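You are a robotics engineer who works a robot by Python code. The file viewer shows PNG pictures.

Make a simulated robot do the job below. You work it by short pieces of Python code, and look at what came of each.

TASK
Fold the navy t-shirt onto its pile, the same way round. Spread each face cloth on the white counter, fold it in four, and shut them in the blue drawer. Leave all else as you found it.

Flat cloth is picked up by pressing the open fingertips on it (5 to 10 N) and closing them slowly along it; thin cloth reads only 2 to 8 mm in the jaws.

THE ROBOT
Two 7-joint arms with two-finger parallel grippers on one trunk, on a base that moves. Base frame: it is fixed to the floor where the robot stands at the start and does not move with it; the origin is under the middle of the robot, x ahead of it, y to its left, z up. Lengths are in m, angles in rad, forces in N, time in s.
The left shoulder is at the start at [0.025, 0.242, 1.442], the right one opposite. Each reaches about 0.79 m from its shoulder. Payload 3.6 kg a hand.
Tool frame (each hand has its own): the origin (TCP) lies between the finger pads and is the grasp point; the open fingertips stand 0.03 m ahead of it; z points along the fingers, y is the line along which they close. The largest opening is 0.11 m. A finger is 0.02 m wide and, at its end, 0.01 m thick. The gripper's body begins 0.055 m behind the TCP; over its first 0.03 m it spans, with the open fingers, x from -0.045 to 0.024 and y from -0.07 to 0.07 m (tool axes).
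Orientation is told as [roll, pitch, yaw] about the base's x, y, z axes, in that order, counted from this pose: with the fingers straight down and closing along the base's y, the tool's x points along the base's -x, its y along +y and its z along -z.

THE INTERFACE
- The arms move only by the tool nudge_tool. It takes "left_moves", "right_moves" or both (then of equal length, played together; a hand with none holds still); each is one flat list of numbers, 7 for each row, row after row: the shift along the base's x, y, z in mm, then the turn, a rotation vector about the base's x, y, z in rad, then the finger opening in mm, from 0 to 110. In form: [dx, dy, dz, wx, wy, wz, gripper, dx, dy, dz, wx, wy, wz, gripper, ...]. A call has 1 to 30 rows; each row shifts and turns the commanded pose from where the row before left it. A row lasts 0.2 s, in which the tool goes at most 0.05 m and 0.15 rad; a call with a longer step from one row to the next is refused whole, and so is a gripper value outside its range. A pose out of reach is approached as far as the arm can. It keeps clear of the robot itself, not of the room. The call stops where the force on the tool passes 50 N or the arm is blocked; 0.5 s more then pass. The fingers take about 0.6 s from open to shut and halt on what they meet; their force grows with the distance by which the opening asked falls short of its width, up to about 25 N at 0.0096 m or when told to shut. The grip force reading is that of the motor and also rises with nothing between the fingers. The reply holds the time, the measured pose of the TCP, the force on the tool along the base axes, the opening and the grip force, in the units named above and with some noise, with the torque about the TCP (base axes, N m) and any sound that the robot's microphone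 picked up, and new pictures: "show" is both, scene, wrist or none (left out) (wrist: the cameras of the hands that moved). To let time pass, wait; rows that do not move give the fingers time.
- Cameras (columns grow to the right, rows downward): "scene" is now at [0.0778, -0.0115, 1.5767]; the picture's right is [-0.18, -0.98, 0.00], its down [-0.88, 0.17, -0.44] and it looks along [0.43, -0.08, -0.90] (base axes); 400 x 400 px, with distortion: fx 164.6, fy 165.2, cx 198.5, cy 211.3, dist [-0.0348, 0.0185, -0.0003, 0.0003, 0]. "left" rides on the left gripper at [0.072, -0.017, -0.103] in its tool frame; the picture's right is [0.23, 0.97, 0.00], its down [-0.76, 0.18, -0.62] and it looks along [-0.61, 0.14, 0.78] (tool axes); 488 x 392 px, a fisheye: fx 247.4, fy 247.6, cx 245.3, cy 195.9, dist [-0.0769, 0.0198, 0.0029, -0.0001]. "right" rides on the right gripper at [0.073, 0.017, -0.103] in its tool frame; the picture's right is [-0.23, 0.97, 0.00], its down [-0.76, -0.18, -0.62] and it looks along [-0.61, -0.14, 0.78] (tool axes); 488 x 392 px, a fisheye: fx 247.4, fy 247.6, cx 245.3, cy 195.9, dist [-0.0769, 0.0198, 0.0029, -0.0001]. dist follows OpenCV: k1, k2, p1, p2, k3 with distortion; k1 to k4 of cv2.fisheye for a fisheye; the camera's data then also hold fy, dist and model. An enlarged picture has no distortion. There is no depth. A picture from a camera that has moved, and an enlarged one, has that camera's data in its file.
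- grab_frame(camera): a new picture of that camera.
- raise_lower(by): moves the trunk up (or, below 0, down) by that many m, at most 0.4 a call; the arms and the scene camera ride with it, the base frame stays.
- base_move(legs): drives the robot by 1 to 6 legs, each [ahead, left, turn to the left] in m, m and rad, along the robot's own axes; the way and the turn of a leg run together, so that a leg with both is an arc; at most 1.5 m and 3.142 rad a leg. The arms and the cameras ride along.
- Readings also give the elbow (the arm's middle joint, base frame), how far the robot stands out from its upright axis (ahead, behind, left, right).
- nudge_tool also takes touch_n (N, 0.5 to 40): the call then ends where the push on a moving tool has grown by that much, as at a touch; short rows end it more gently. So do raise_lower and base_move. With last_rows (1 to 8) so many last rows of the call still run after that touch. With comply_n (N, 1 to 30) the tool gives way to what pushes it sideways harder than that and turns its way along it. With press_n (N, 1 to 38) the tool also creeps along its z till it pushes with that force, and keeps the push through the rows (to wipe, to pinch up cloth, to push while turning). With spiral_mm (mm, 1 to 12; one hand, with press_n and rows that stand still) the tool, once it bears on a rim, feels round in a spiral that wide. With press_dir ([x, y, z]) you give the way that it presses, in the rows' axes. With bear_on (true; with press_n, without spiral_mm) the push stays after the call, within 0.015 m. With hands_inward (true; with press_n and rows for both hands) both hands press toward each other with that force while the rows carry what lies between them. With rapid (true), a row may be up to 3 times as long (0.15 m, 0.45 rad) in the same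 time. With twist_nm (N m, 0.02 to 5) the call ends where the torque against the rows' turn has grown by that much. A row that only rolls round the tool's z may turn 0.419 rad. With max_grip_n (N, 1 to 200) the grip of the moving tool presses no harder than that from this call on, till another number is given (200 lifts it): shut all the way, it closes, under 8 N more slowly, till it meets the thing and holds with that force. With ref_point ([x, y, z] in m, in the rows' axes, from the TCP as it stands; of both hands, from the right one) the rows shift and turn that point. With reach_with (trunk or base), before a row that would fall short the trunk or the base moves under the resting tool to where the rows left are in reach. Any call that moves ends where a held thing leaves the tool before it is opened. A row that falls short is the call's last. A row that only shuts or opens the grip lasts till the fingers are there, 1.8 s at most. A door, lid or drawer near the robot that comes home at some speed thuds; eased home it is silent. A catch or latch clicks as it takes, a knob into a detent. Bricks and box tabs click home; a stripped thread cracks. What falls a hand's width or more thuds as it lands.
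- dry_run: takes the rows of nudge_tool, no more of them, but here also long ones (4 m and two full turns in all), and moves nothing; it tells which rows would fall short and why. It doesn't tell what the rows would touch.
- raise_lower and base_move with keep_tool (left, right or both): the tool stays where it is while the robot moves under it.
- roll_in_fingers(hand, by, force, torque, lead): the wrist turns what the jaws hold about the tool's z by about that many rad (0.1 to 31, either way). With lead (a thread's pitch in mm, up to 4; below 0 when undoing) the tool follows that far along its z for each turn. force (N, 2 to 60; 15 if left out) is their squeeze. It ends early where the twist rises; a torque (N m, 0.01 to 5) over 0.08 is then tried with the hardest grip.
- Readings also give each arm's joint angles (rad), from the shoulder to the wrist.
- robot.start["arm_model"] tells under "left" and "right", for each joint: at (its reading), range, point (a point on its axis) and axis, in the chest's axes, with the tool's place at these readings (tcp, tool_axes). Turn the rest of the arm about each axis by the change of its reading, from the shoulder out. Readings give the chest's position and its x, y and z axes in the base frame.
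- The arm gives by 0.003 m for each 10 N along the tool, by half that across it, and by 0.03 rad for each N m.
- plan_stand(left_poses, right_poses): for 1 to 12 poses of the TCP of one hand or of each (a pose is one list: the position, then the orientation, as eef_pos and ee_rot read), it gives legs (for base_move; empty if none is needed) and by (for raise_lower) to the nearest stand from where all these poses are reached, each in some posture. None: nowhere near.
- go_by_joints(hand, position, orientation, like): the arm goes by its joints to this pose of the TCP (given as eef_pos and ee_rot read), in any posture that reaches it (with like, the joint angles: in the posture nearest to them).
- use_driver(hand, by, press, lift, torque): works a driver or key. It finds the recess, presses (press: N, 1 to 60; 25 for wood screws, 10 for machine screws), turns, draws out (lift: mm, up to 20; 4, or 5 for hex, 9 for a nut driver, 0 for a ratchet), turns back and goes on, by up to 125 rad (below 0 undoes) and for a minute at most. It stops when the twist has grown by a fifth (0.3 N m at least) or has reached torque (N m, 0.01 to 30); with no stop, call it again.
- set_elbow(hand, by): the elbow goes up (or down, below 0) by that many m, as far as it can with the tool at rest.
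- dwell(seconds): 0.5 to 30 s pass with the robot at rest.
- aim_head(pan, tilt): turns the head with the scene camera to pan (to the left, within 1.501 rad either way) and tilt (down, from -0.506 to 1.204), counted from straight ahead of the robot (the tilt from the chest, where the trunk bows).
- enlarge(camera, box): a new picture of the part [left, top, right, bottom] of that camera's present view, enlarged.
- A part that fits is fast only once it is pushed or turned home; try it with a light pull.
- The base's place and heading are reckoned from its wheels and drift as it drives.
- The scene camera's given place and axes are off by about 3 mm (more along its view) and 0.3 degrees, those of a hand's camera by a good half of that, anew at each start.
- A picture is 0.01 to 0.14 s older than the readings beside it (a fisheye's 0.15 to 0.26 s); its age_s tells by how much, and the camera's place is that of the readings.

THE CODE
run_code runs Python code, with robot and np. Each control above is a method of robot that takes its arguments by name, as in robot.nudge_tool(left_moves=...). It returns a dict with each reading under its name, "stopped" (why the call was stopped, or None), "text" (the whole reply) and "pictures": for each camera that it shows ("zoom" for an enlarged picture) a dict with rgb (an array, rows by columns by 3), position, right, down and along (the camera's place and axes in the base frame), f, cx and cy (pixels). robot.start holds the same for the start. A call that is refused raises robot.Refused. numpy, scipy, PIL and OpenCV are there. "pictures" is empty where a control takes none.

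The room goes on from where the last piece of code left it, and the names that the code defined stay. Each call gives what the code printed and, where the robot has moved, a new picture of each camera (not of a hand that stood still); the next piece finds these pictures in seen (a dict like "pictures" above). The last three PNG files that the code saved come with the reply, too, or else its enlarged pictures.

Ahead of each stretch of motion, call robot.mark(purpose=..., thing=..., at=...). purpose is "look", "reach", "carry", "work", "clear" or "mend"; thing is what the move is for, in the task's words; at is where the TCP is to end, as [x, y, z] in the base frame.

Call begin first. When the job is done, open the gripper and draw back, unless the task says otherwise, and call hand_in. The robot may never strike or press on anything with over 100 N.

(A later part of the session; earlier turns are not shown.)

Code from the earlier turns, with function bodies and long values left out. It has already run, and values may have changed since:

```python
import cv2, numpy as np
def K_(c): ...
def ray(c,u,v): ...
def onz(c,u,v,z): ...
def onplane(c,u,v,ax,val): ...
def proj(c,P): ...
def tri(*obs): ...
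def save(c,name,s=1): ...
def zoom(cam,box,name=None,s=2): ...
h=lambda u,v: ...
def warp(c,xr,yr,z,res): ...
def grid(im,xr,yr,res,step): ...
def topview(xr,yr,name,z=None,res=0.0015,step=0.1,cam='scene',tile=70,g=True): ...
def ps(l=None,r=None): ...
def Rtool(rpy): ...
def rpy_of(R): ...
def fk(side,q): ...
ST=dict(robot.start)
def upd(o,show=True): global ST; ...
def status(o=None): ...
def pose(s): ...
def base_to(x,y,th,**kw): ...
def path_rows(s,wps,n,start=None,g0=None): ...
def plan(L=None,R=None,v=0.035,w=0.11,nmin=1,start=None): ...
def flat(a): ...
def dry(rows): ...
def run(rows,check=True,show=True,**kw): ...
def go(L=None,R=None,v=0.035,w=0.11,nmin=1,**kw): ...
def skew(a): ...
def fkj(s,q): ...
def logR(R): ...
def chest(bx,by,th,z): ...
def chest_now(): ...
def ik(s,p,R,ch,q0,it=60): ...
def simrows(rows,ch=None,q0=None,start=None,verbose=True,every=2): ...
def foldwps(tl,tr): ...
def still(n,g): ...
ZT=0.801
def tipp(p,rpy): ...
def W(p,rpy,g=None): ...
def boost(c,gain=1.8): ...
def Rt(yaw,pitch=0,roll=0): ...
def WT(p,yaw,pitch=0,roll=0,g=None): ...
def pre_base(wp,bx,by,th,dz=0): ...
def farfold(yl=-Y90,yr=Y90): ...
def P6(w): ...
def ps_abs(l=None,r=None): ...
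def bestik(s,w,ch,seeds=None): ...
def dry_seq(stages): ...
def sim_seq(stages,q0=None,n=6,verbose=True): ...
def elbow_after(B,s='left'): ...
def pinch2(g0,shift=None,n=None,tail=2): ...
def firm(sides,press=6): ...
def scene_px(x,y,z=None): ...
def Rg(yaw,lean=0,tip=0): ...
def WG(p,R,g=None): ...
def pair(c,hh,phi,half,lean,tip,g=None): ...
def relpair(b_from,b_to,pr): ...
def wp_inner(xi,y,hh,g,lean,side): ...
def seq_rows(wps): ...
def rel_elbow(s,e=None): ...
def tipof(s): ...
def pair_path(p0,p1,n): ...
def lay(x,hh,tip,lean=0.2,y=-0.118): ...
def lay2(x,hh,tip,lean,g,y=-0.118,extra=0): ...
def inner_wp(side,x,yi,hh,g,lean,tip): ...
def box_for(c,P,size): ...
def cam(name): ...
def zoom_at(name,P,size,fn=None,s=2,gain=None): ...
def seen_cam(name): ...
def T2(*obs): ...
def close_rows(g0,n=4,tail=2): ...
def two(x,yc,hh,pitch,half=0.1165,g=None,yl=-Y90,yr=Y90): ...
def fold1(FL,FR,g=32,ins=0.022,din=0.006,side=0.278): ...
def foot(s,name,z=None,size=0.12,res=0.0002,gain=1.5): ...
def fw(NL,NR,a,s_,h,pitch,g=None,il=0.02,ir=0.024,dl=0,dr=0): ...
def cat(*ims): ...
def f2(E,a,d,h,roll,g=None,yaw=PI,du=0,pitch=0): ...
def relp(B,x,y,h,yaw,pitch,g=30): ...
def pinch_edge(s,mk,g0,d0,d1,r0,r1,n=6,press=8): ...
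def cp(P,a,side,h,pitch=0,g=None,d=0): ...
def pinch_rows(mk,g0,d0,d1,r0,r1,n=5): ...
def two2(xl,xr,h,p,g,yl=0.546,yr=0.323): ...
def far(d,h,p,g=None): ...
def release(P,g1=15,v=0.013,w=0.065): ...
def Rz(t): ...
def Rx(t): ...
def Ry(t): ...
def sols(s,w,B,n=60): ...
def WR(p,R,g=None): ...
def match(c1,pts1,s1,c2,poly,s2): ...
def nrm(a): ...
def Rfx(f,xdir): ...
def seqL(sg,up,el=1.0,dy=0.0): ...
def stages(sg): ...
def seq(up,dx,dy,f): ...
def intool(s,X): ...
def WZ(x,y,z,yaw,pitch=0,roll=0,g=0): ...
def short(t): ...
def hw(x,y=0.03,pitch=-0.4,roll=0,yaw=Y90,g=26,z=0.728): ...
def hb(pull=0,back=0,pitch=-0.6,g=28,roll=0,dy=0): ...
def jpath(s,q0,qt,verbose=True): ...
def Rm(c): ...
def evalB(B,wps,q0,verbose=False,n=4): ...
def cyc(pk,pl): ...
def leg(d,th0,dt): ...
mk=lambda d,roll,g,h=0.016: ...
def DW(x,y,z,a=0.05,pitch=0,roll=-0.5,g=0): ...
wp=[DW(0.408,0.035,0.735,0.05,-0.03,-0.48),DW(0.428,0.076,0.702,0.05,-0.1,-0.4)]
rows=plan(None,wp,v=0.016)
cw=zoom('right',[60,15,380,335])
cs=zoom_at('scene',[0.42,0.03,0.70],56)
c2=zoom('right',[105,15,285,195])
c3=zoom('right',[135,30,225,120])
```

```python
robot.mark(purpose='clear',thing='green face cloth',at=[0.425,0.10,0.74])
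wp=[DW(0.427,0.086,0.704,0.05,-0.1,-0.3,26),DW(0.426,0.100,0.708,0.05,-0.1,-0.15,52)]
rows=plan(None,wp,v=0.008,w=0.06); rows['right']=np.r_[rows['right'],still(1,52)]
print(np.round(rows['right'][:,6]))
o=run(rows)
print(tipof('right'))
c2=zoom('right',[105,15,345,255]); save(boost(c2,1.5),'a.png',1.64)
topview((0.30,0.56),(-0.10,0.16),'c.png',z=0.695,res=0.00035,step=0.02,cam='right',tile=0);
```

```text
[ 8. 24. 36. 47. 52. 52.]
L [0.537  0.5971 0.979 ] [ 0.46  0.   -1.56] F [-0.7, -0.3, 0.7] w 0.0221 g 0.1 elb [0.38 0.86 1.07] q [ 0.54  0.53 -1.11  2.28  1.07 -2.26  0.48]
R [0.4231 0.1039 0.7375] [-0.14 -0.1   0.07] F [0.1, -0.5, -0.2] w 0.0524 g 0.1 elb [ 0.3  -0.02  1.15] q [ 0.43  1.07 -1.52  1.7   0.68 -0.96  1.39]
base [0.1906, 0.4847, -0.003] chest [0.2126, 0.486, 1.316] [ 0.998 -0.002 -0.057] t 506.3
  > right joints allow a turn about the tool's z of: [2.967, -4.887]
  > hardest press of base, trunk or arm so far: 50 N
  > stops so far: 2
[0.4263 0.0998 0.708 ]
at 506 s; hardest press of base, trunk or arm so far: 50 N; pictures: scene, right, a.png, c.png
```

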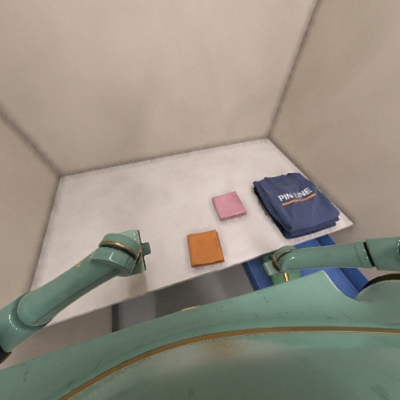

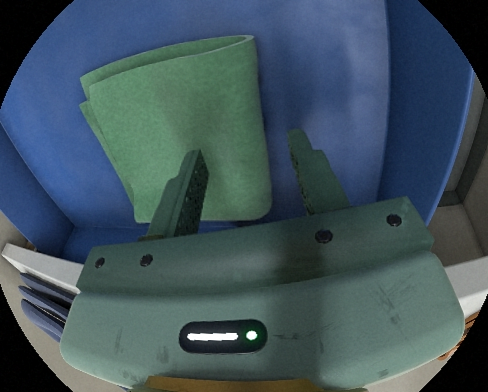

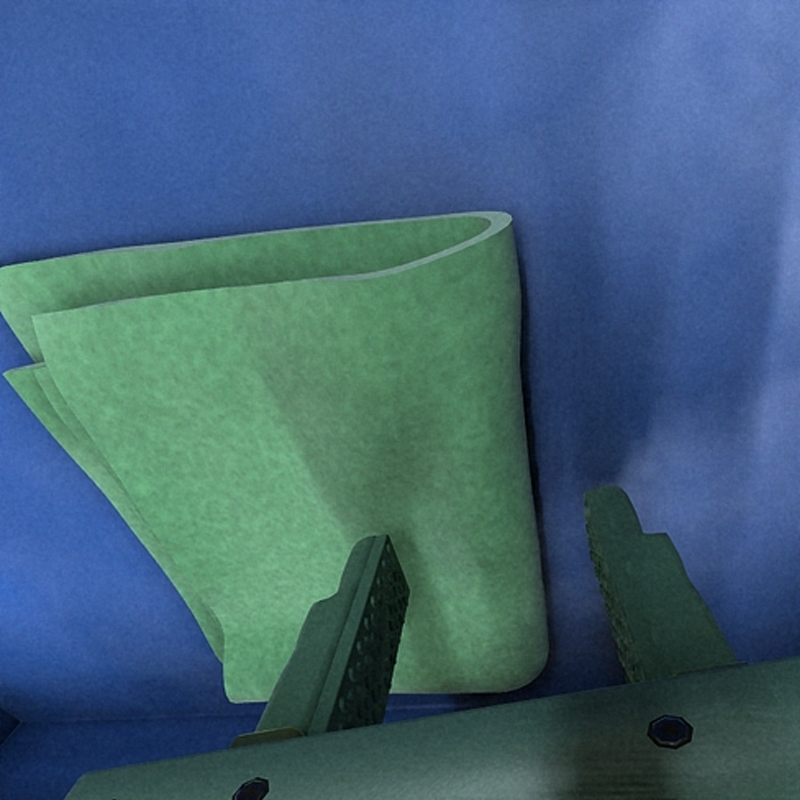

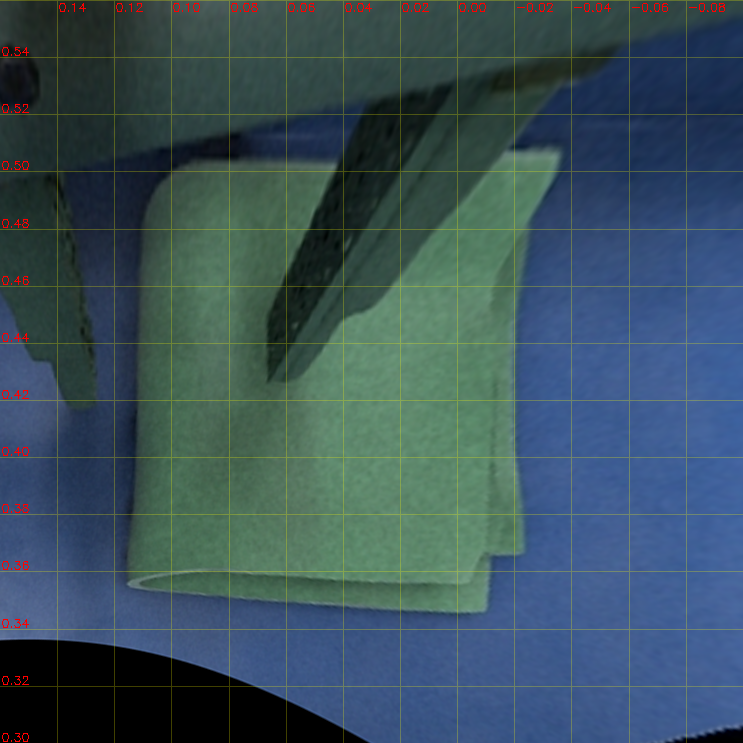

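```python
topview((0.44,0.86),(0.08,0.50),'a.png',z=ZT+0.012,res=0.00055,step=0.02);
```

```text
at 506 s; hardest press of base, trunk or arm so far: 50 N; pictures: a.png
```

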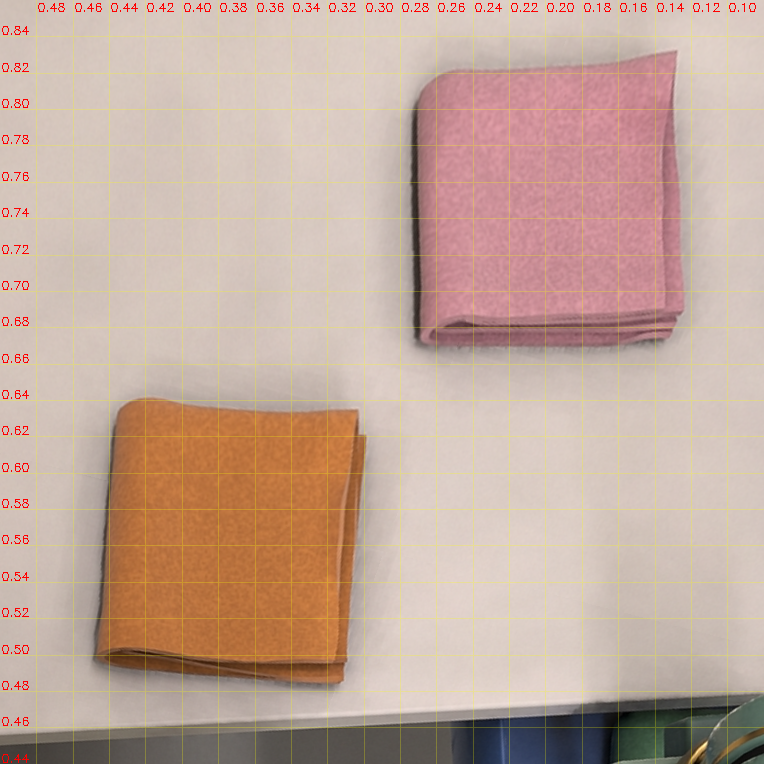

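```python
Ep=(0.742,0.270); ap=0.01
mk=lambda d,roll,g,h=0.016: f2(Ep,ap,d,h,roll,g,yaw=0)
wp=[DW(0.418,0.104,0.765,0.05,-0.1,-0.15,52),DW(0.43,0.125,0.845,0.04,-0.08,-0.17,50),DW(0.60,0.215,0.875,0.02,-0.05,-0.2,46),mk(-0.017,-0.2,46,0.05),mk(-0.017,-0.2,46,0.017)]
rows=plan(None,wp,v=0.032)
t=dry(rows); print(len(rows['right']),t[:300])
if 'every row is in reach' in t:
    robot.mark(purpose='reach',thing='pink face cloth',at=[0.742,0.26,0.835])
    o=run(rows)
    print(rel_elbow('right'))
    foot('right','a.png',z=ZT+0.010,gain=1.1)
    topview((0.28,0.60),(-0.15,0.22),'b.png',z=0.697,res=0.0005,step=0.02);
```

```text
18 every row is in reach
L [0.5371 0.5971 0.9789] [ 0.46  0.   -1.56] F [-0.4, -0.2, 0.7] w 0.0221 g 0.0 elb [0.38 0.86 1.07] q [ 0.54  0.53 -1.11  2.28  1.07 -2.26  0.48]
R [0.7416 0.259  0.8474] [-0.2   0.    0.01] F [0.0, -0.6, 0.2] w 0.0462 g 0.0 elb [0.49 0.2  1.15] q [ 1.03  0.23 -1.28  0.7   1.35 -1.56  0.97]
base [0.1906, 0.4846, -0.003] chest [0.2128, 0.486, 1.316] [ 0.998 -0.002 -0.057] t 510.6
  > right joints allow a turn about the tool's z of: [2.094, -3.84]
  > hardest press of base, trunk or arm so far: 50 N
  > stops so far: 2
[ 0.2893 -0.2854 -0.1528]
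at 511 s; hardest press of base, trunk or arm so far: 50 N; pictures: scene, right, a.png, b.png
```

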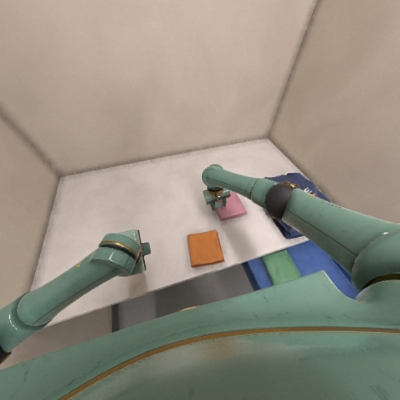

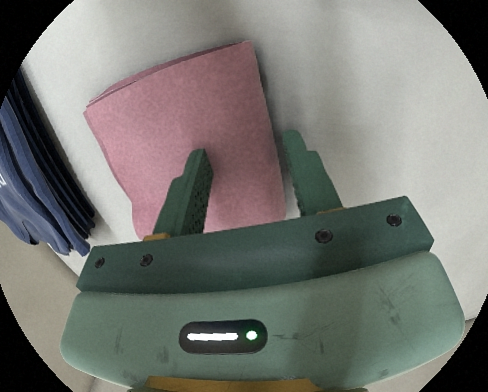

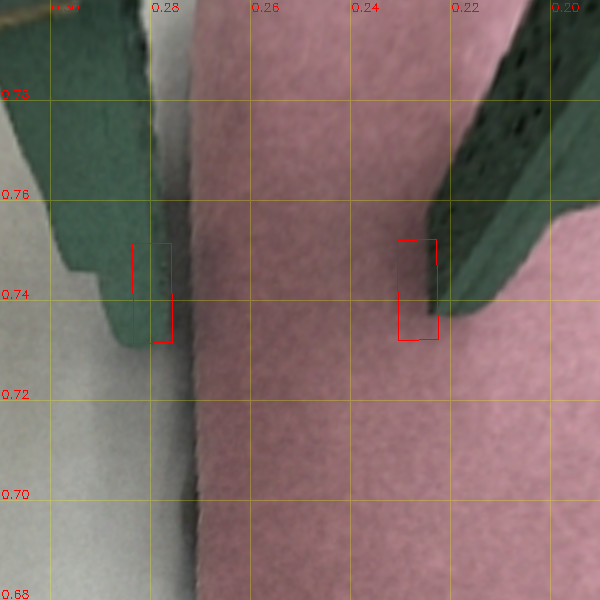

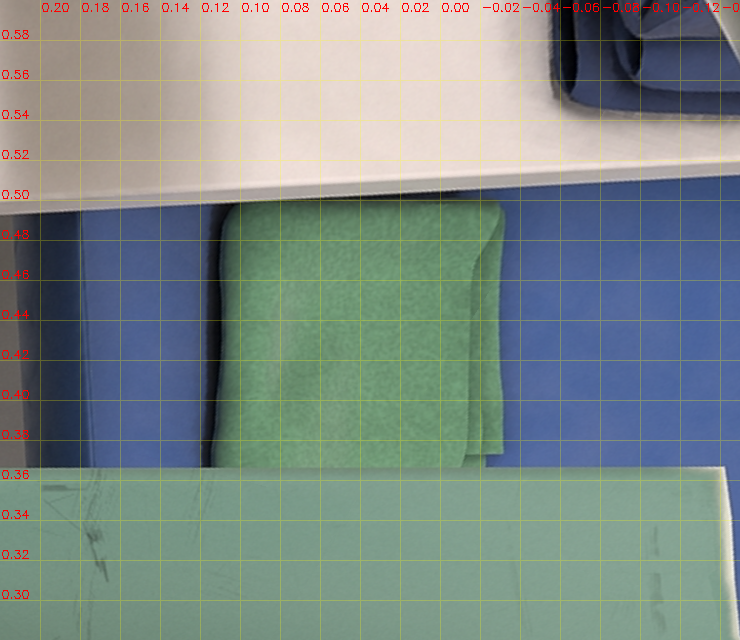

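```python
r=still(6,46); r[0,:3]=[0,0.5,-4]; r[1,2]=-4
o=run({'right':r},check=False,press_n=7)
print(tipof('right'), ST['right_wrist_torque'])
foot('right','b.png',z=ZT+0.006,gain=1.1)
if not o['stopped'] and ST['right_wrist_force'][2]>4 if 'right_wrist_force' in ST else True:
    pinch_edge('right',lambda d,roll,g: f2(Ep,ap,d,0.004,roll,g,yaw=0),46,-0.017,-0.036,-0.2,-0.5,n=7,press=7)
    print(tipof('right'))
    c=robot.grab_frame(camera='right')['pictures']['right']; save(c,'a.png',1.64)
    zoom_at('scene',[0.742,0.22,0.82],44,'c.png');
```

```text
L [0.5367 0.5975 0.9789] [ 0.46  0.   -1.56] F [-0.3, -0.2, 0.7] w 0.0221 g 0.1 elb [0.38 0.86 1.07] q [ 0.54  0.53 -1.11  2.28  1.07 -2.26  0.48]
R [0.7425 0.2582 0.8339] [-0.2   0.    0.01] F [-1.3, 0.6, 4.9] w 0.0462 g 0.8 elb [0.49 0.22 1.14] q [ 1.02  0.18 -1.28  0.58  1.32 -1.49  0.9 ]
base [0.1906, 0.4847, -0.003] chest [0.2123, 0.4865, 1.316] [ 0.998 -0.002 -0.057] t 512.1
  > right joints allow a turn about the tool's z of: [2.094, -3.84]
  > hardest press of base, trunk or arm so far: 50 N
  > stops so far: 2
[0.7426 0.2521 0.8045] [-0.1, 0.01, -0.01]
L [0.5369 0.5971 0.9791] [ 0.46  0.   -1.56] F [-0.3, -0.4, 0.7] w 0.0221 g 0.1 elb [0.38 0.86 1.07] q [ 0.54  0.53 -1.11  2.28  1.07 -2.26  0.48]
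R [0.7416 0.2486 0.8336] [-0.47 -0.    0.01] F [-0.2, 1.1, 4.5] w 0.0138 g 24.6 elb [0.5  0.29 1.15] q [ 1.06 -0.06 -1.38  0.2   1.17 -1.46  0.9 ]
base [0.1906, 0.4846, -0.003] chest [0.2125, 0.4861, 1.316] [ 0.998 -0.002 -0.057] t 514.0
  > right hand out of reach, approached as far as the arm can: row 7 (row 7: the arm is stretched; short by 0.001 m and 0.035 rad)
  > right joints allow a turn about the tool's z of: [0.349, -0.175]
  > hardest press of base, trunk or arm so far: 50 N
  > stops so far: 2
[0.7419 0.235  0.8069]
at 514 s; hardest press of base, trunk or arm so far: 50 N; pictures: scene, right, b.png, a.png, c.png
```

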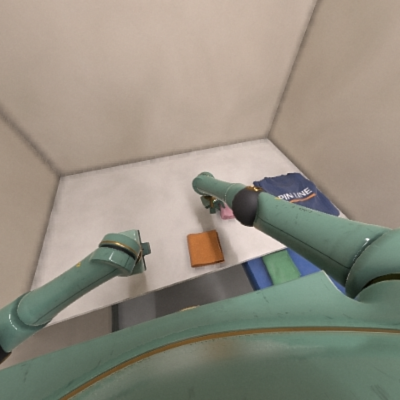

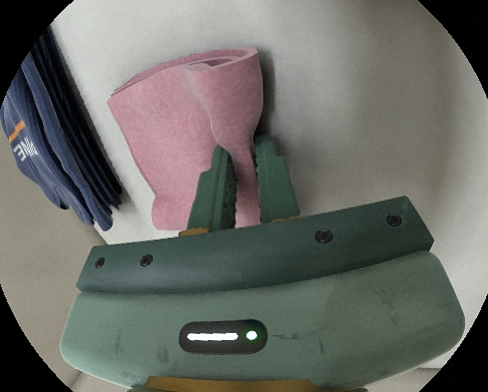

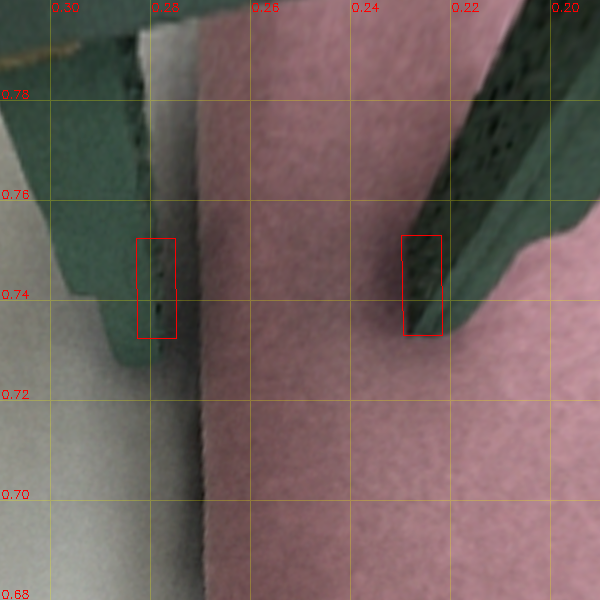

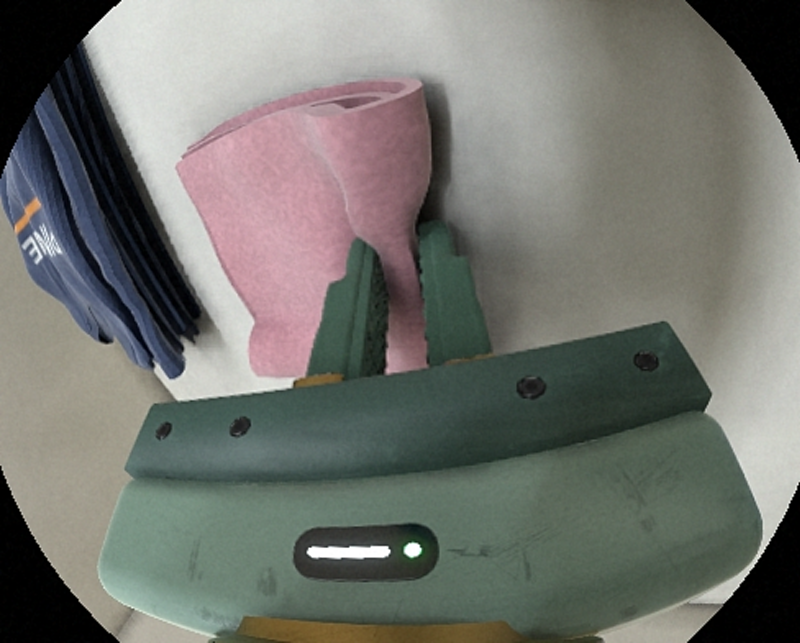

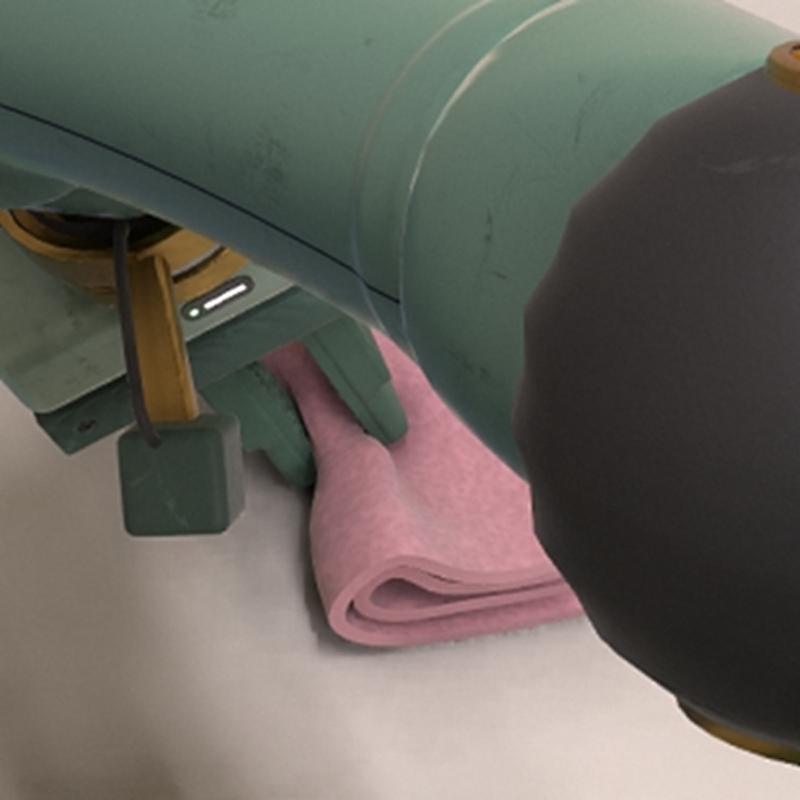

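```python
wp=[DW(0.728,0.208,ZT+0.065,0.01,0,-0.42),DW(0.63,0.185,ZT+0.135,0.02,0,-0.38),DW(0.43,0.11,ZT+0.122,0.04,0,-0.3),DW(0.32,-0.05,0.88,0.04,0,-0.35),DW(0.28,-0.12,0.835,0.04,0,-0.48)]
rows=plan(None,wp,v=0.03)
t=dry(rows); print(len(rows['right']),t[:300])
wl=[DW(0.278,-0.115,0.812,0.04),DW(0.274,-0.06,0.797,0.04),DW(0.27,-0.015,0.772,0.03),DW(0.268,0.03,0.735,0.02,0,-0.5),DW(0.266,0.066,0.703,0.0,0.03,-0.45)]
print(dry_seq([((0.1906,0.4846,-0.003,1.316),None,w) for w in wp+wl])[:300])
if 'every row is in reach' in t:
    robot.mark(purpose='carry',thing='pink face cloth',at=[0.266,0.08,0.73])
    o=run(rows)
    print(tipof('right'))
    cw=zoom('right',[120,15,380,275]); save(boost(cw,1.3),'a.png',1.64)
```

```text
24 every row is in reach
every row is in reach
L [0.537 0.597 0.979] [ 0.46  0.   -1.56] F [-0.5, -0.1, 0.7] w 0.0221 g 0.0 elb [0.38 0.86 1.07] q [ 0.54  0.53 -1.1   2.28  1.08 -2.27  0.48]
R [ 0.2793 -0.1066  0.8587] [-0.48  0.    0.04] F [0.2, -0.5, -0.2] w 0.0105 g 23.6 elb [ 0.23 -0.07  1.31] q [ 0.34  1.65 -1.69  1.92  0.42 -0.89  1.55]
base [0.1906, 0.4847, -0.003] chest [0.2129, 0.4856, 1.3143] [ 0.998 -0.002 -0.058] t 519.5
  > right joints allow a turn about the tool's z of: [1.396, -4.538]
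  > hardest press of base, trunk or arm so far: 50 N
  > stops so far: 2
[ 0.2797 -0.1204  0.832 ]
at 520 s; hardest press of base, trunk or arm so far: 50 N; pictures: scene, right, a.png
```

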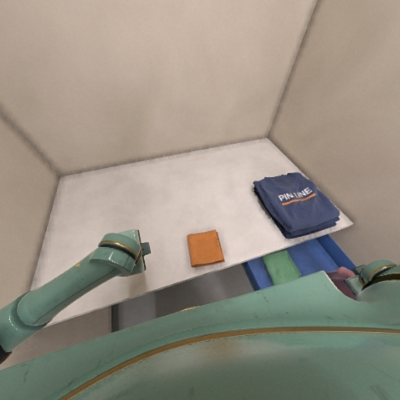

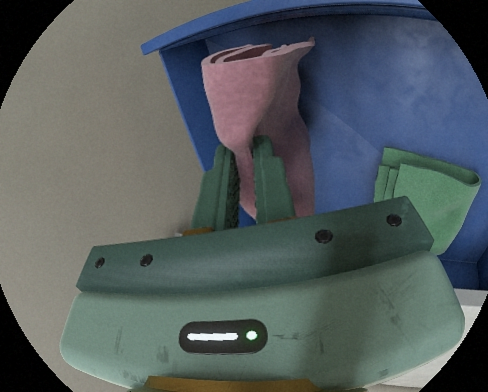

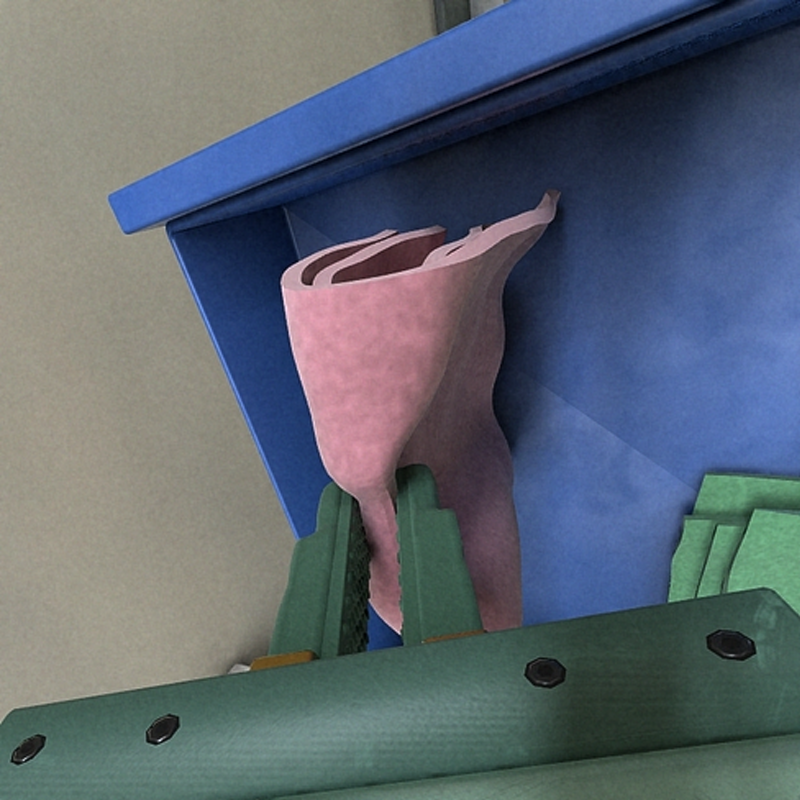

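```python
topview((0.14,0.54),(-0.27,0.23),'a.png',z=0.688,res=0.0006,step=0.02,cam='right',tile=0);
```

```text
at 521 s; hardest press of base, trunk or arm so far: 50 N; pictures: a.png
```

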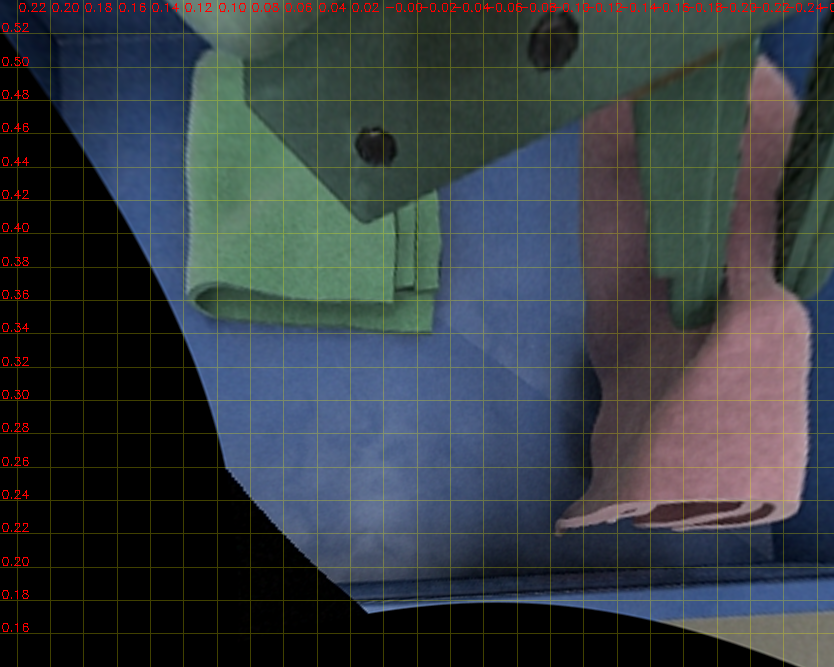

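```python
wl=[DW(0.278,-0.115,0.812,0.04),DW(0.275,-0.065,0.797,0.04),DW(0.272,-0.018,0.772,0.03),DW(0.270,0.032,0.735,0.025,0.02,-0.5),DW(0.268,0.074,0.703,0.02,0.04,-0.45)]
rows=plan(None,wl,v=0.017)
o=run(rows)
print(tipof('right'))
cw=zoom('right',[60,15,340,295]); save(boost(cw,1.3),'a.png',1.64)
topview((0.16,0.44),(-0.10,0.18),'c.png',z=0.692,res=0.00037,step=0.02,cam='right',tile=0);
```

```text
L [0.5371 0.5971 0.979 ] [ 0.46  0.   -1.56] F [-0.5, -0.2, 0.8] w 0.0221 g 0.0 elb [0.38 0.86 1.07] q [ 0.54  0.53 -1.1   2.28  1.08 -2.27  0.48]
R [0.27   0.0875 0.7303] [-0.46  0.04  0.  ] F [-0.1, -0.2, 0.1] w 0.0105 g 23.6 elb [ 0.27 -0.01  1.13] q [ 0.27  1.02 -1.71  1.79  0.57 -1.45  1.94]
base [0.1906, 0.4847, -0.003] chest [0.213, 0.4857, 1.3141] [ 0.998 -0.002 -0.058] t 524.5
  > right joints allow a turn about the tool's z of: [2.793, -5.236]
  > hardest press of base, trunk or arm so far: 50 N
  > stops so far: 2
[0.2691 0.0743 0.7034]
at 525 s; hardest press of base, trunk or arm so far: 50 N; pictures: scene, right, a.png, c.png
```

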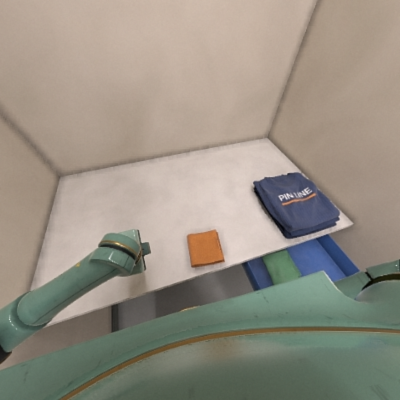

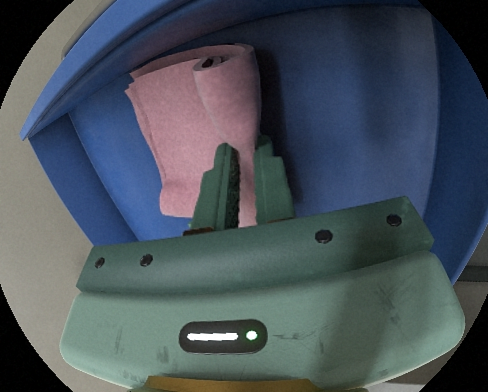

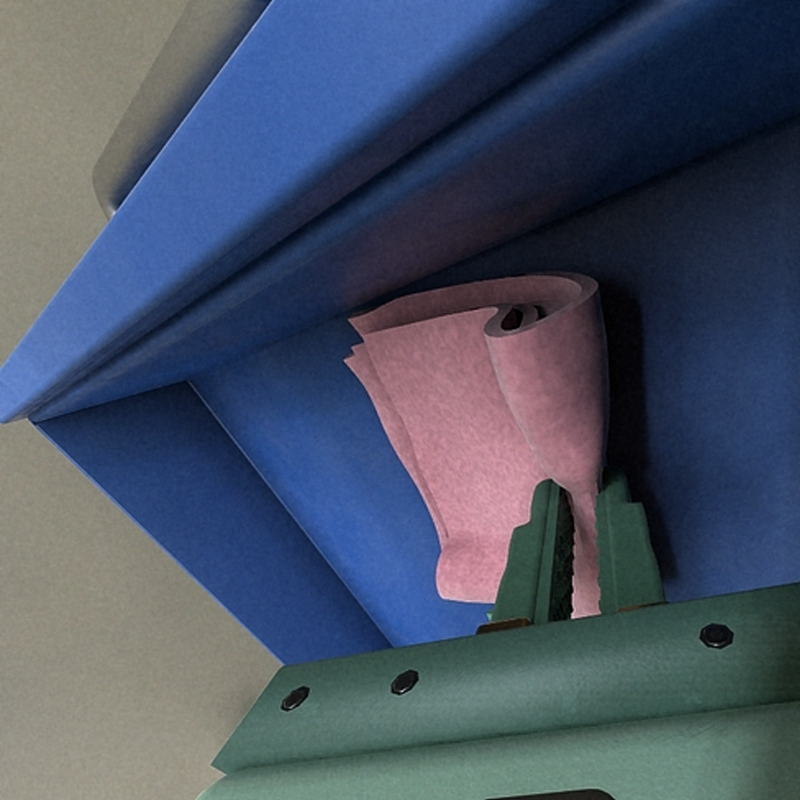

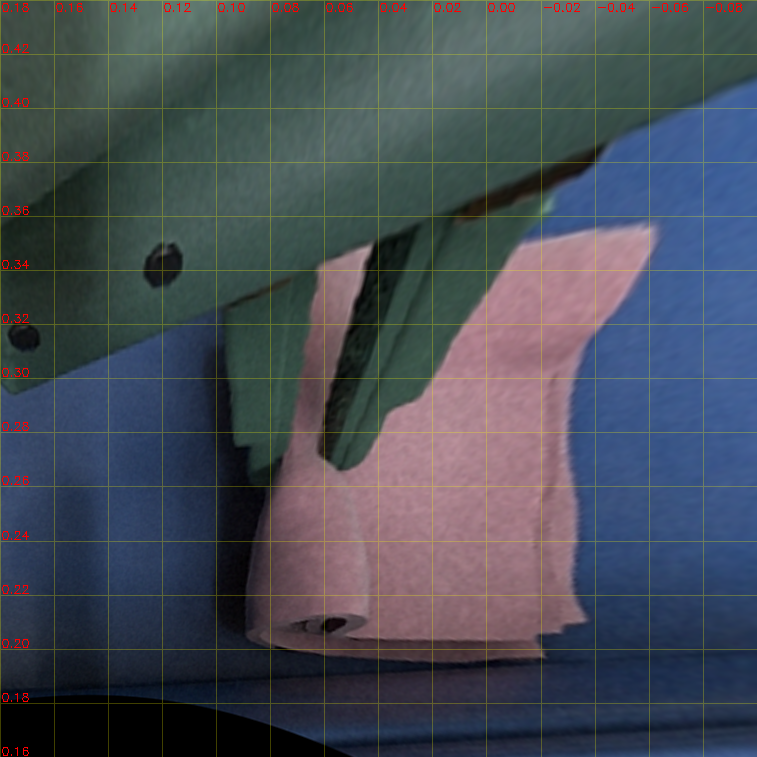

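```python
robot.mark(purpose='clear',thing='pink face cloth',at=[0.27,0.105,0.79])
wp=[DW(0.268,0.084,0.705,0.02,0.04,-0.33,26),DW(0.268,0.098,0.709,0.02,0.04,-0.17,52)]
rows=plan(None,wp,v=0.008,w=0.06); rows['right'][0,6]=14; rows['right']=np.r_[rows['right'],still(1,52)]
print(np.round(rows['right'][:,6]))
o=run(rows,show=False)
o=go(None,[DW(0.272,0.106,0.765,0.02,0.02,-0.17,52)],v=0.025)
c2=zoom('right',[60,15,340,295]); save(boost(c2,1.5),'a.png',1.64)
topview((0.16,0.54),(-0.24,0.20),'c.png',z=0.696,res=0.00055,step=0.02,cam='right',tile=0);
```

```text
[14. 22. 35. 46. 52. 52.]
L [0.537 0.597 0.979] [ 0.46  0.   -1.56] F [-0.4, -0.2, 0.5] w 0.0221 g 0.1 elb [0.38 0.86 1.07] q [ 0.54  0.53 -1.1   2.28  1.08 -2.27  0.48]
R [0.2727 0.1115 0.7947] [-0.17  0.02  0.02] F [0.1, -0.6, 0.1] w 0.0516 g 0.1 elb [ 0.25 -0.05  1.2 ] q [ 0.3   1.28 -1.69  2.1   0.49 -1.17  1.79]
base [0.1906, 0.4847, -0.003] chest [0.213, 0.4856, 1.3141] [ 0.998 -0.002 -0.058] t 527.1
  > right joints allow a turn about the tool's z of: [1.222, -5.061]
  > hardest press of base, trunk or arm so far: 50 N
  > stops so far: 2
at 527 s; hardest press of base, trunk or arm so far: 50 N; pictures: scene, right, a.png, c.png
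```

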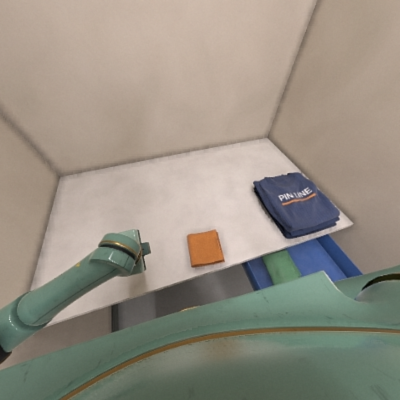

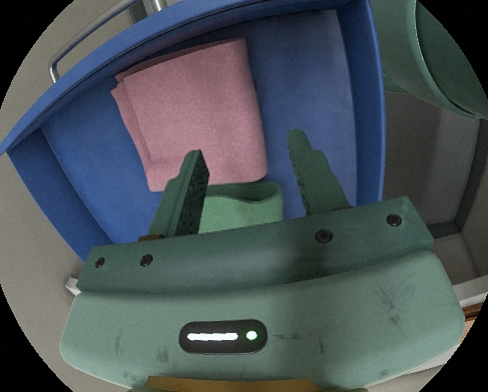

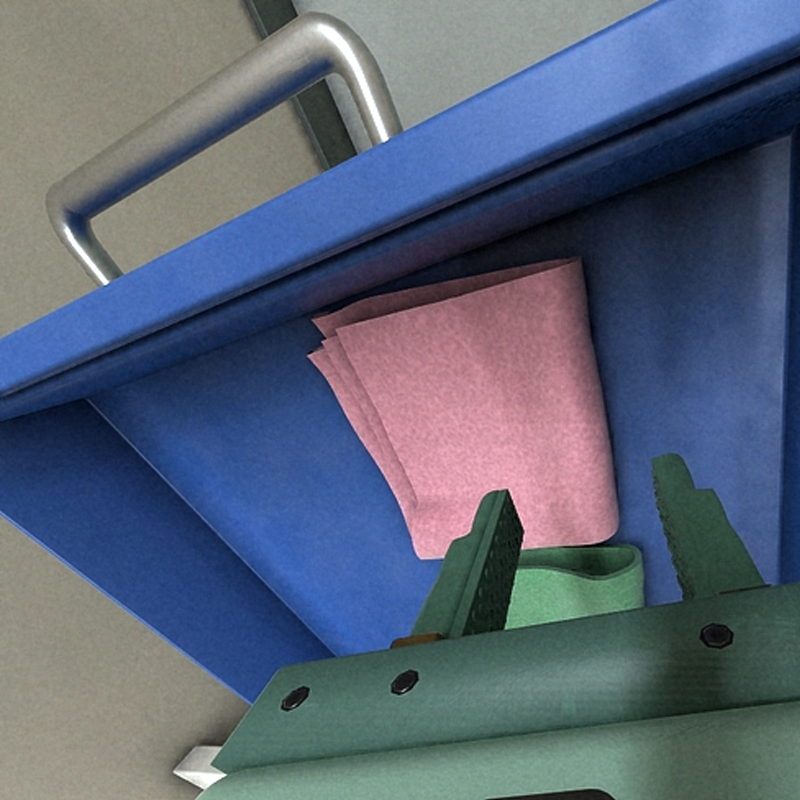

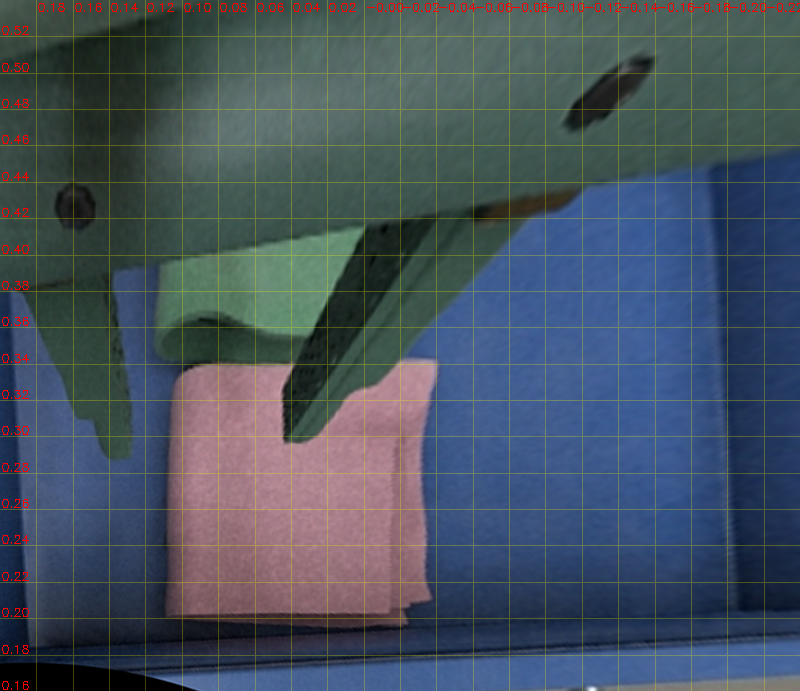

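```python
pl,Rl=pose('left'); print(pl,Rl[:,2],Rl[:,0])
Eo=(0.563,0.442); ao=-0.08
mk=lambda d,roll,g,h=0.016: f2(Eo,ao,d,h,roll,g,yaw=0)
wp=[DW(0.33,0.125,0.83,0.0,0,-0.17,50),DW(0.46,0.26,0.865,-0.03,0,-0.18,48),mk(-0.022,-0.2,46,0.05),mk(-0.017,-0.2,46,0.017)]
tgt=pl+np.array([0.10,0.12,0.02])
wL=[(pl+(tgt-pl)*a,Rl,22) for a in (0.25,0.65,1,1)]
rows=plan(wL,wp,v=0.03)
print(len(rows['right']),dry(rows)[:300]); simrows(rows)
print(dry_seq([((0.1906,0.4846,-0.003,1.314),l,w) for l,w in zip(wL+[wL[-1]],wp+[f2(Eo,ao,-0.036,0.004,-0.5,0,yaw=0)])])[:300])
print('without left:',dry_seq([((0.1906,0.4846,-0.003,1.314),None,w) for w in wp+[f2(Eo,ao,-0.036,0.004,-0.5,0,yaw=0)]])[:300])
```

```text
[0.537 0.597 0.979] [ 0.4403  0.0048 -0.8978] [-0.0108  0.9999  0.    ]
18 every row is in reach
l 0 [0.54 0.6  0.98] err 0.000 q [ 0.54  0.55 -1.09  2.28  1.08 -2.24  0.46] elb [0.38 0.87 1.07]
l 2 [0.56 0.62 0.98] err 0.000 q [ 0.57  0.61 -1.05  2.27  1.09 -2.16  0.38] elb [0.38 0.89 1.08]
l 4 [0.57 0.64 0.99] err 0.000 q [ 0.59  0.66 -1.02  2.25  1.1  -2.09  0.31] elb [0.38 0.9  1.1 ]
l 6 [0.58 0.65 0.99] err 0.000 q [ 0.6   0.7  -0.99  2.23  1.11 -2.03  0.24] elb [0.38 0.91 1.1 ]
l 8 [0.6  0.67 0.99] err 0.000 q [ 0.61  0.74 -0.97  2.2   1.12 -1.97  0.18] elb [0.38 0.92 1.11]
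l 10 [0.61 0.68 0.99] err 0.000 q [ 0.62  0.77 -0.94  2.18  1.13 -1.92  0.12] elb [0.38 0.93 1.12]
l 12 [0.62 0.7  1.  ] err 0.000 q [ 0.64  0.8  -0.91  2.14  1.15 -1.86  0.05] elb [0.38 0.94 1.13]
l 14 [0.63 0.71 1.  ] err 0.000 q [ 0.65  0.82 -0.89  2.1   1.16 -1.82 -0.01] elb [0.38 0.94 1.13]
l 16 [0.64 0.72 1.  ] err 0.000 q [ 0.65  0.83 -0.88  2.09  1.17 -1.8  -0.03] elb [0.38 0.94 1.13]
l 17 [0.64 0.72 1.  ] err 0.000 q [ 0.65  0.83 -0.88  2.09  1.17 -1.8  -0.03] elb [0.38 0.94 1.13]
r 0 [0.28 0.11 0.81] err 0.000 q [ 0.32  1.31 -1.68  2.15  0.53 -1.19  1.77] elb [ 0.26 -0.05  1.21]
r 2 [0.32 0.13 0.85] err 0.000 q [ 0.42  1.37 -1.62  2.3   0.72 -1.34  1.74] elb [ 0.26 -0.06  1.23]
r 4 [0.36 0.15 0.87] err 0.000 q [ 0.51  1.3  -1.55  2.33  0.93 -1.5   1.76] elb [ 0.28 -0.05  1.21]
r 6 [0.4  0.19 0.89] err 0.000 q [ 0.61  1.14 -1.5   2.31  1.14 -1.73  1.86] elb [ 0.32 -0.03  1.18]
r 8 [0.44 0.24 0.89] err 0.000 q [ 0.71  0.94 -1.47  2.23  1.33 -1.92  1.99] elb [0.36 0.01 1.15]
r 10 [0.48 0.29 0.89] err 0.000 q [ 0.79  0.74 -1.46  2.09  1.45 -2.03  2.07] elb [0.4  0.05 1.13]
r 12 [0.52 0.35 0.89] err 0.000 q [ 0.86  0.51 -1.46  1.88  1.53 -2.09  2.11] elb [0.44 0.12 1.12]
r 14 [0.55 0.41 0.89] err 0.000 q [ 0.89  0.32 -1.45  1.65  1.54 -2.09  2.09] elb [0.46 0.17 1.11]
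r 16 [0.56 0.43 0.87] err 0.000 q [ 0.87  0.22 -1.45  1.5   1.48 -2.04  2.03] elb [0.46 0.2  1.1 ]
r 17 [0.56 0.43 0.85] err 0.000 q [ 0.84  0.2  -1.45  1.44  1.42 -1.98  1.98] elb [0.45 0.21 1.1 ]
every row is in reach
without left: every row is in reach
at 527 s; hardest press of base, trunk or arm so far: 50 N; pictures: scene
```

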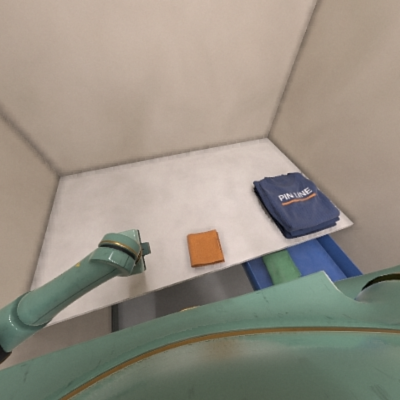

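```python
tgt=pl+np.array([0.06,0.07,0.0])
wL=[(pl+(tgt-pl)*a,Rl,22) for a in (0.3,0.75,1,1)]
rows=plan(wL,wp,v=0.03)
robot.mark(purpose='reach',thing='orange face cloth',at=[0.563,0.43,0.835])
o=run(rows)
print(rel_elbow('right'))
foot('right','a.png',z=ZT+0.010,gain=1.1)
topview((0.44,0.70),(0.26,0.52),'b.png',z=ZT+0.012,res=0.0004,step=0.02,cam='right',tile=0);
```

```text
L [0.597  0.6674 0.9796] [ 0.46  0.   -1.56] F [-0.6, -0.3, 0.6] w 0.0221 g 0.1 elb [0.38 0.92 1.11] q [ 0.6   0.73 -0.99  2.18  1.08 -1.93  0.17]
R [0.5617 0.4315 0.8466] [-0.21  0.   -0.08] F [0.0, -0.4, 0.2] w 0.0456 g 0.1 elb [0.46 0.21 1.1 ] q [ 0.87  0.2  -1.49  1.44  1.44 -1.96  1.99]
base [0.1906, 0.4847, -0.003] chest [0.2131, 0.4859, 1.3141] [ 0.998 -0.002 -0.058] t 531.2
  > left joints allow a turn about the tool's z of: [3.491, -3.665]
  > right joints allow a turn about the tool's z of: [1.047, -4.887]
  > hardest press of base, trunk or arm so far: 50 N
  > stops so far: 2
[ 0.2595 -0.2762 -0.1985]
at 531 s; hardest press of base, trunk or arm so far: 50 N; pictures: scene, right, left, a.png, b.png
```

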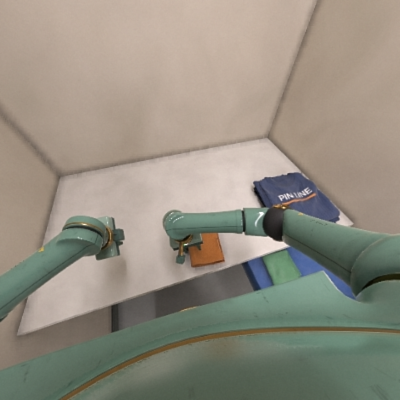

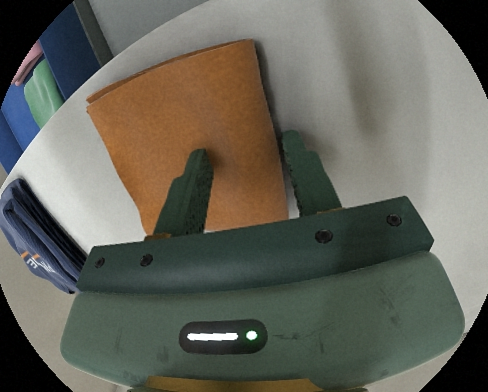

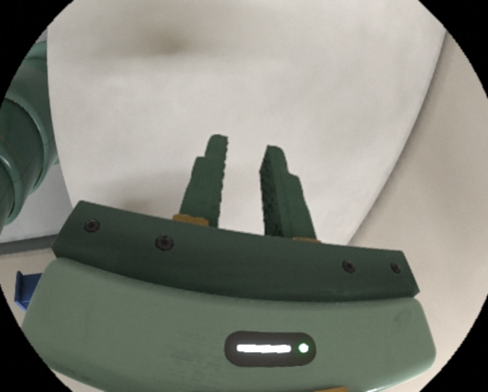

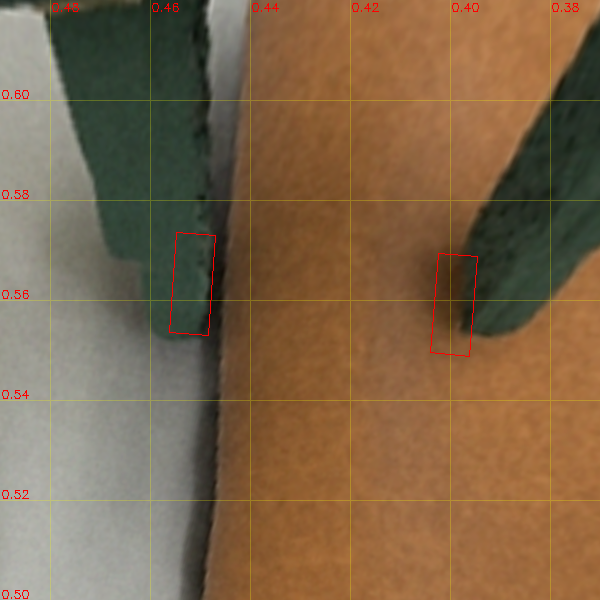

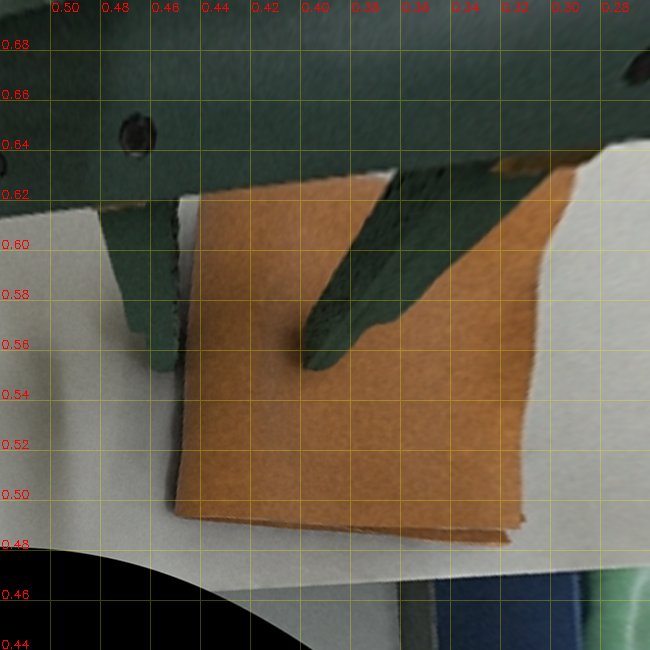

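```python
r=still(6,46); r[0,:3]=[0.2,2.2,-4]; r[1,2]=-4
o=run({'right':r},check=False,press_n=7)
print(tipof('right'), ST['right_wrist_torque'])
foot('right','b.png',z=ZT+0.006,gain=1.1)
if not o['stopped'] and tipof('right')[2]<0.807:
    pinch_edge('right',lambda d,roll,g: f2(Eo,ao,d,0.004,roll,g,yaw=0),46,-0.017,-0.036,-0.2,-0.5,n=7,press=7)
    print(tipof('right'))
    c=robot.grab_frame(camera='right')['pictures']['right']; save(c,'a.png',1.64)
    zoom_at('scene',[0.55,0.40,0.82],50,'c.png');
```

```text
L [0.597  0.6675 0.9792] [ 0.46  0.   -1.56] F [-0.5, -0.2, 0.7] w 0.0221 g 0.0 elb [0.38 0.92 1.11] q [ 0.6   0.73 -0.99  2.18  1.08 -1.93  0.17]
R [0.5628 0.4323 0.8348] [-0.21  0.   -0.08] F [-1.2, 0.6, 6.5] w 0.0456 g 0.4 elb [0.46 0.22 1.1 ] q [ 0.85  0.18 -1.49  1.39  1.4  -1.92  1.95]
base [0.1906, 0.4847, -0.003] chest [0.2126, 0.4861, 1.3141] [ 0.998 -0.002 -0.058] t 532.5
  > right joints allow a turn about the tool's z of: [1.047, -4.887]
  > hardest press of base, trunk or arm so far: 50 N
  > stops so far: 2
[0.5622 0.4261 0.8055] [-0.09, 0.04, -0.01]
L [0.5971 0.6674 0.9794] [ 0.46  0.   -1.56] F [-0.4, -0.2, 0.9] w 0.0221 g 0.0 elb [0.38 0.92 1.11] q [ 0.6   0.73 -0.99  2.18  1.08 -1.93  0.17]
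R [0.5617 0.4229 0.8333] [-0.5   0.   -0.08] F [-0.1, 1.5, 6.0] w 0.0135 g 24.0 elb [0.46 0.26 1.1 ] q [ 0.89  0.03 -1.58  1.17  1.54 -2.2   2.11]
base [0.1906, 0.4847, -0.003] chest [0.2127, 0.486, 1.3141] [ 0.998 -0.002 -0.058] t 534.6
  > right joints allow a turn about the tool's z of: [0.873, -5.061]
  > hardest press of base, trunk or arm so far: 50 N
  > stops so far: 2
[0.5606 0.4085 0.807 ]
at 535 s; hardest press of base, trunk or arm so far: 50 N; pictures: scene, right, b.png, a.png, c.png
```

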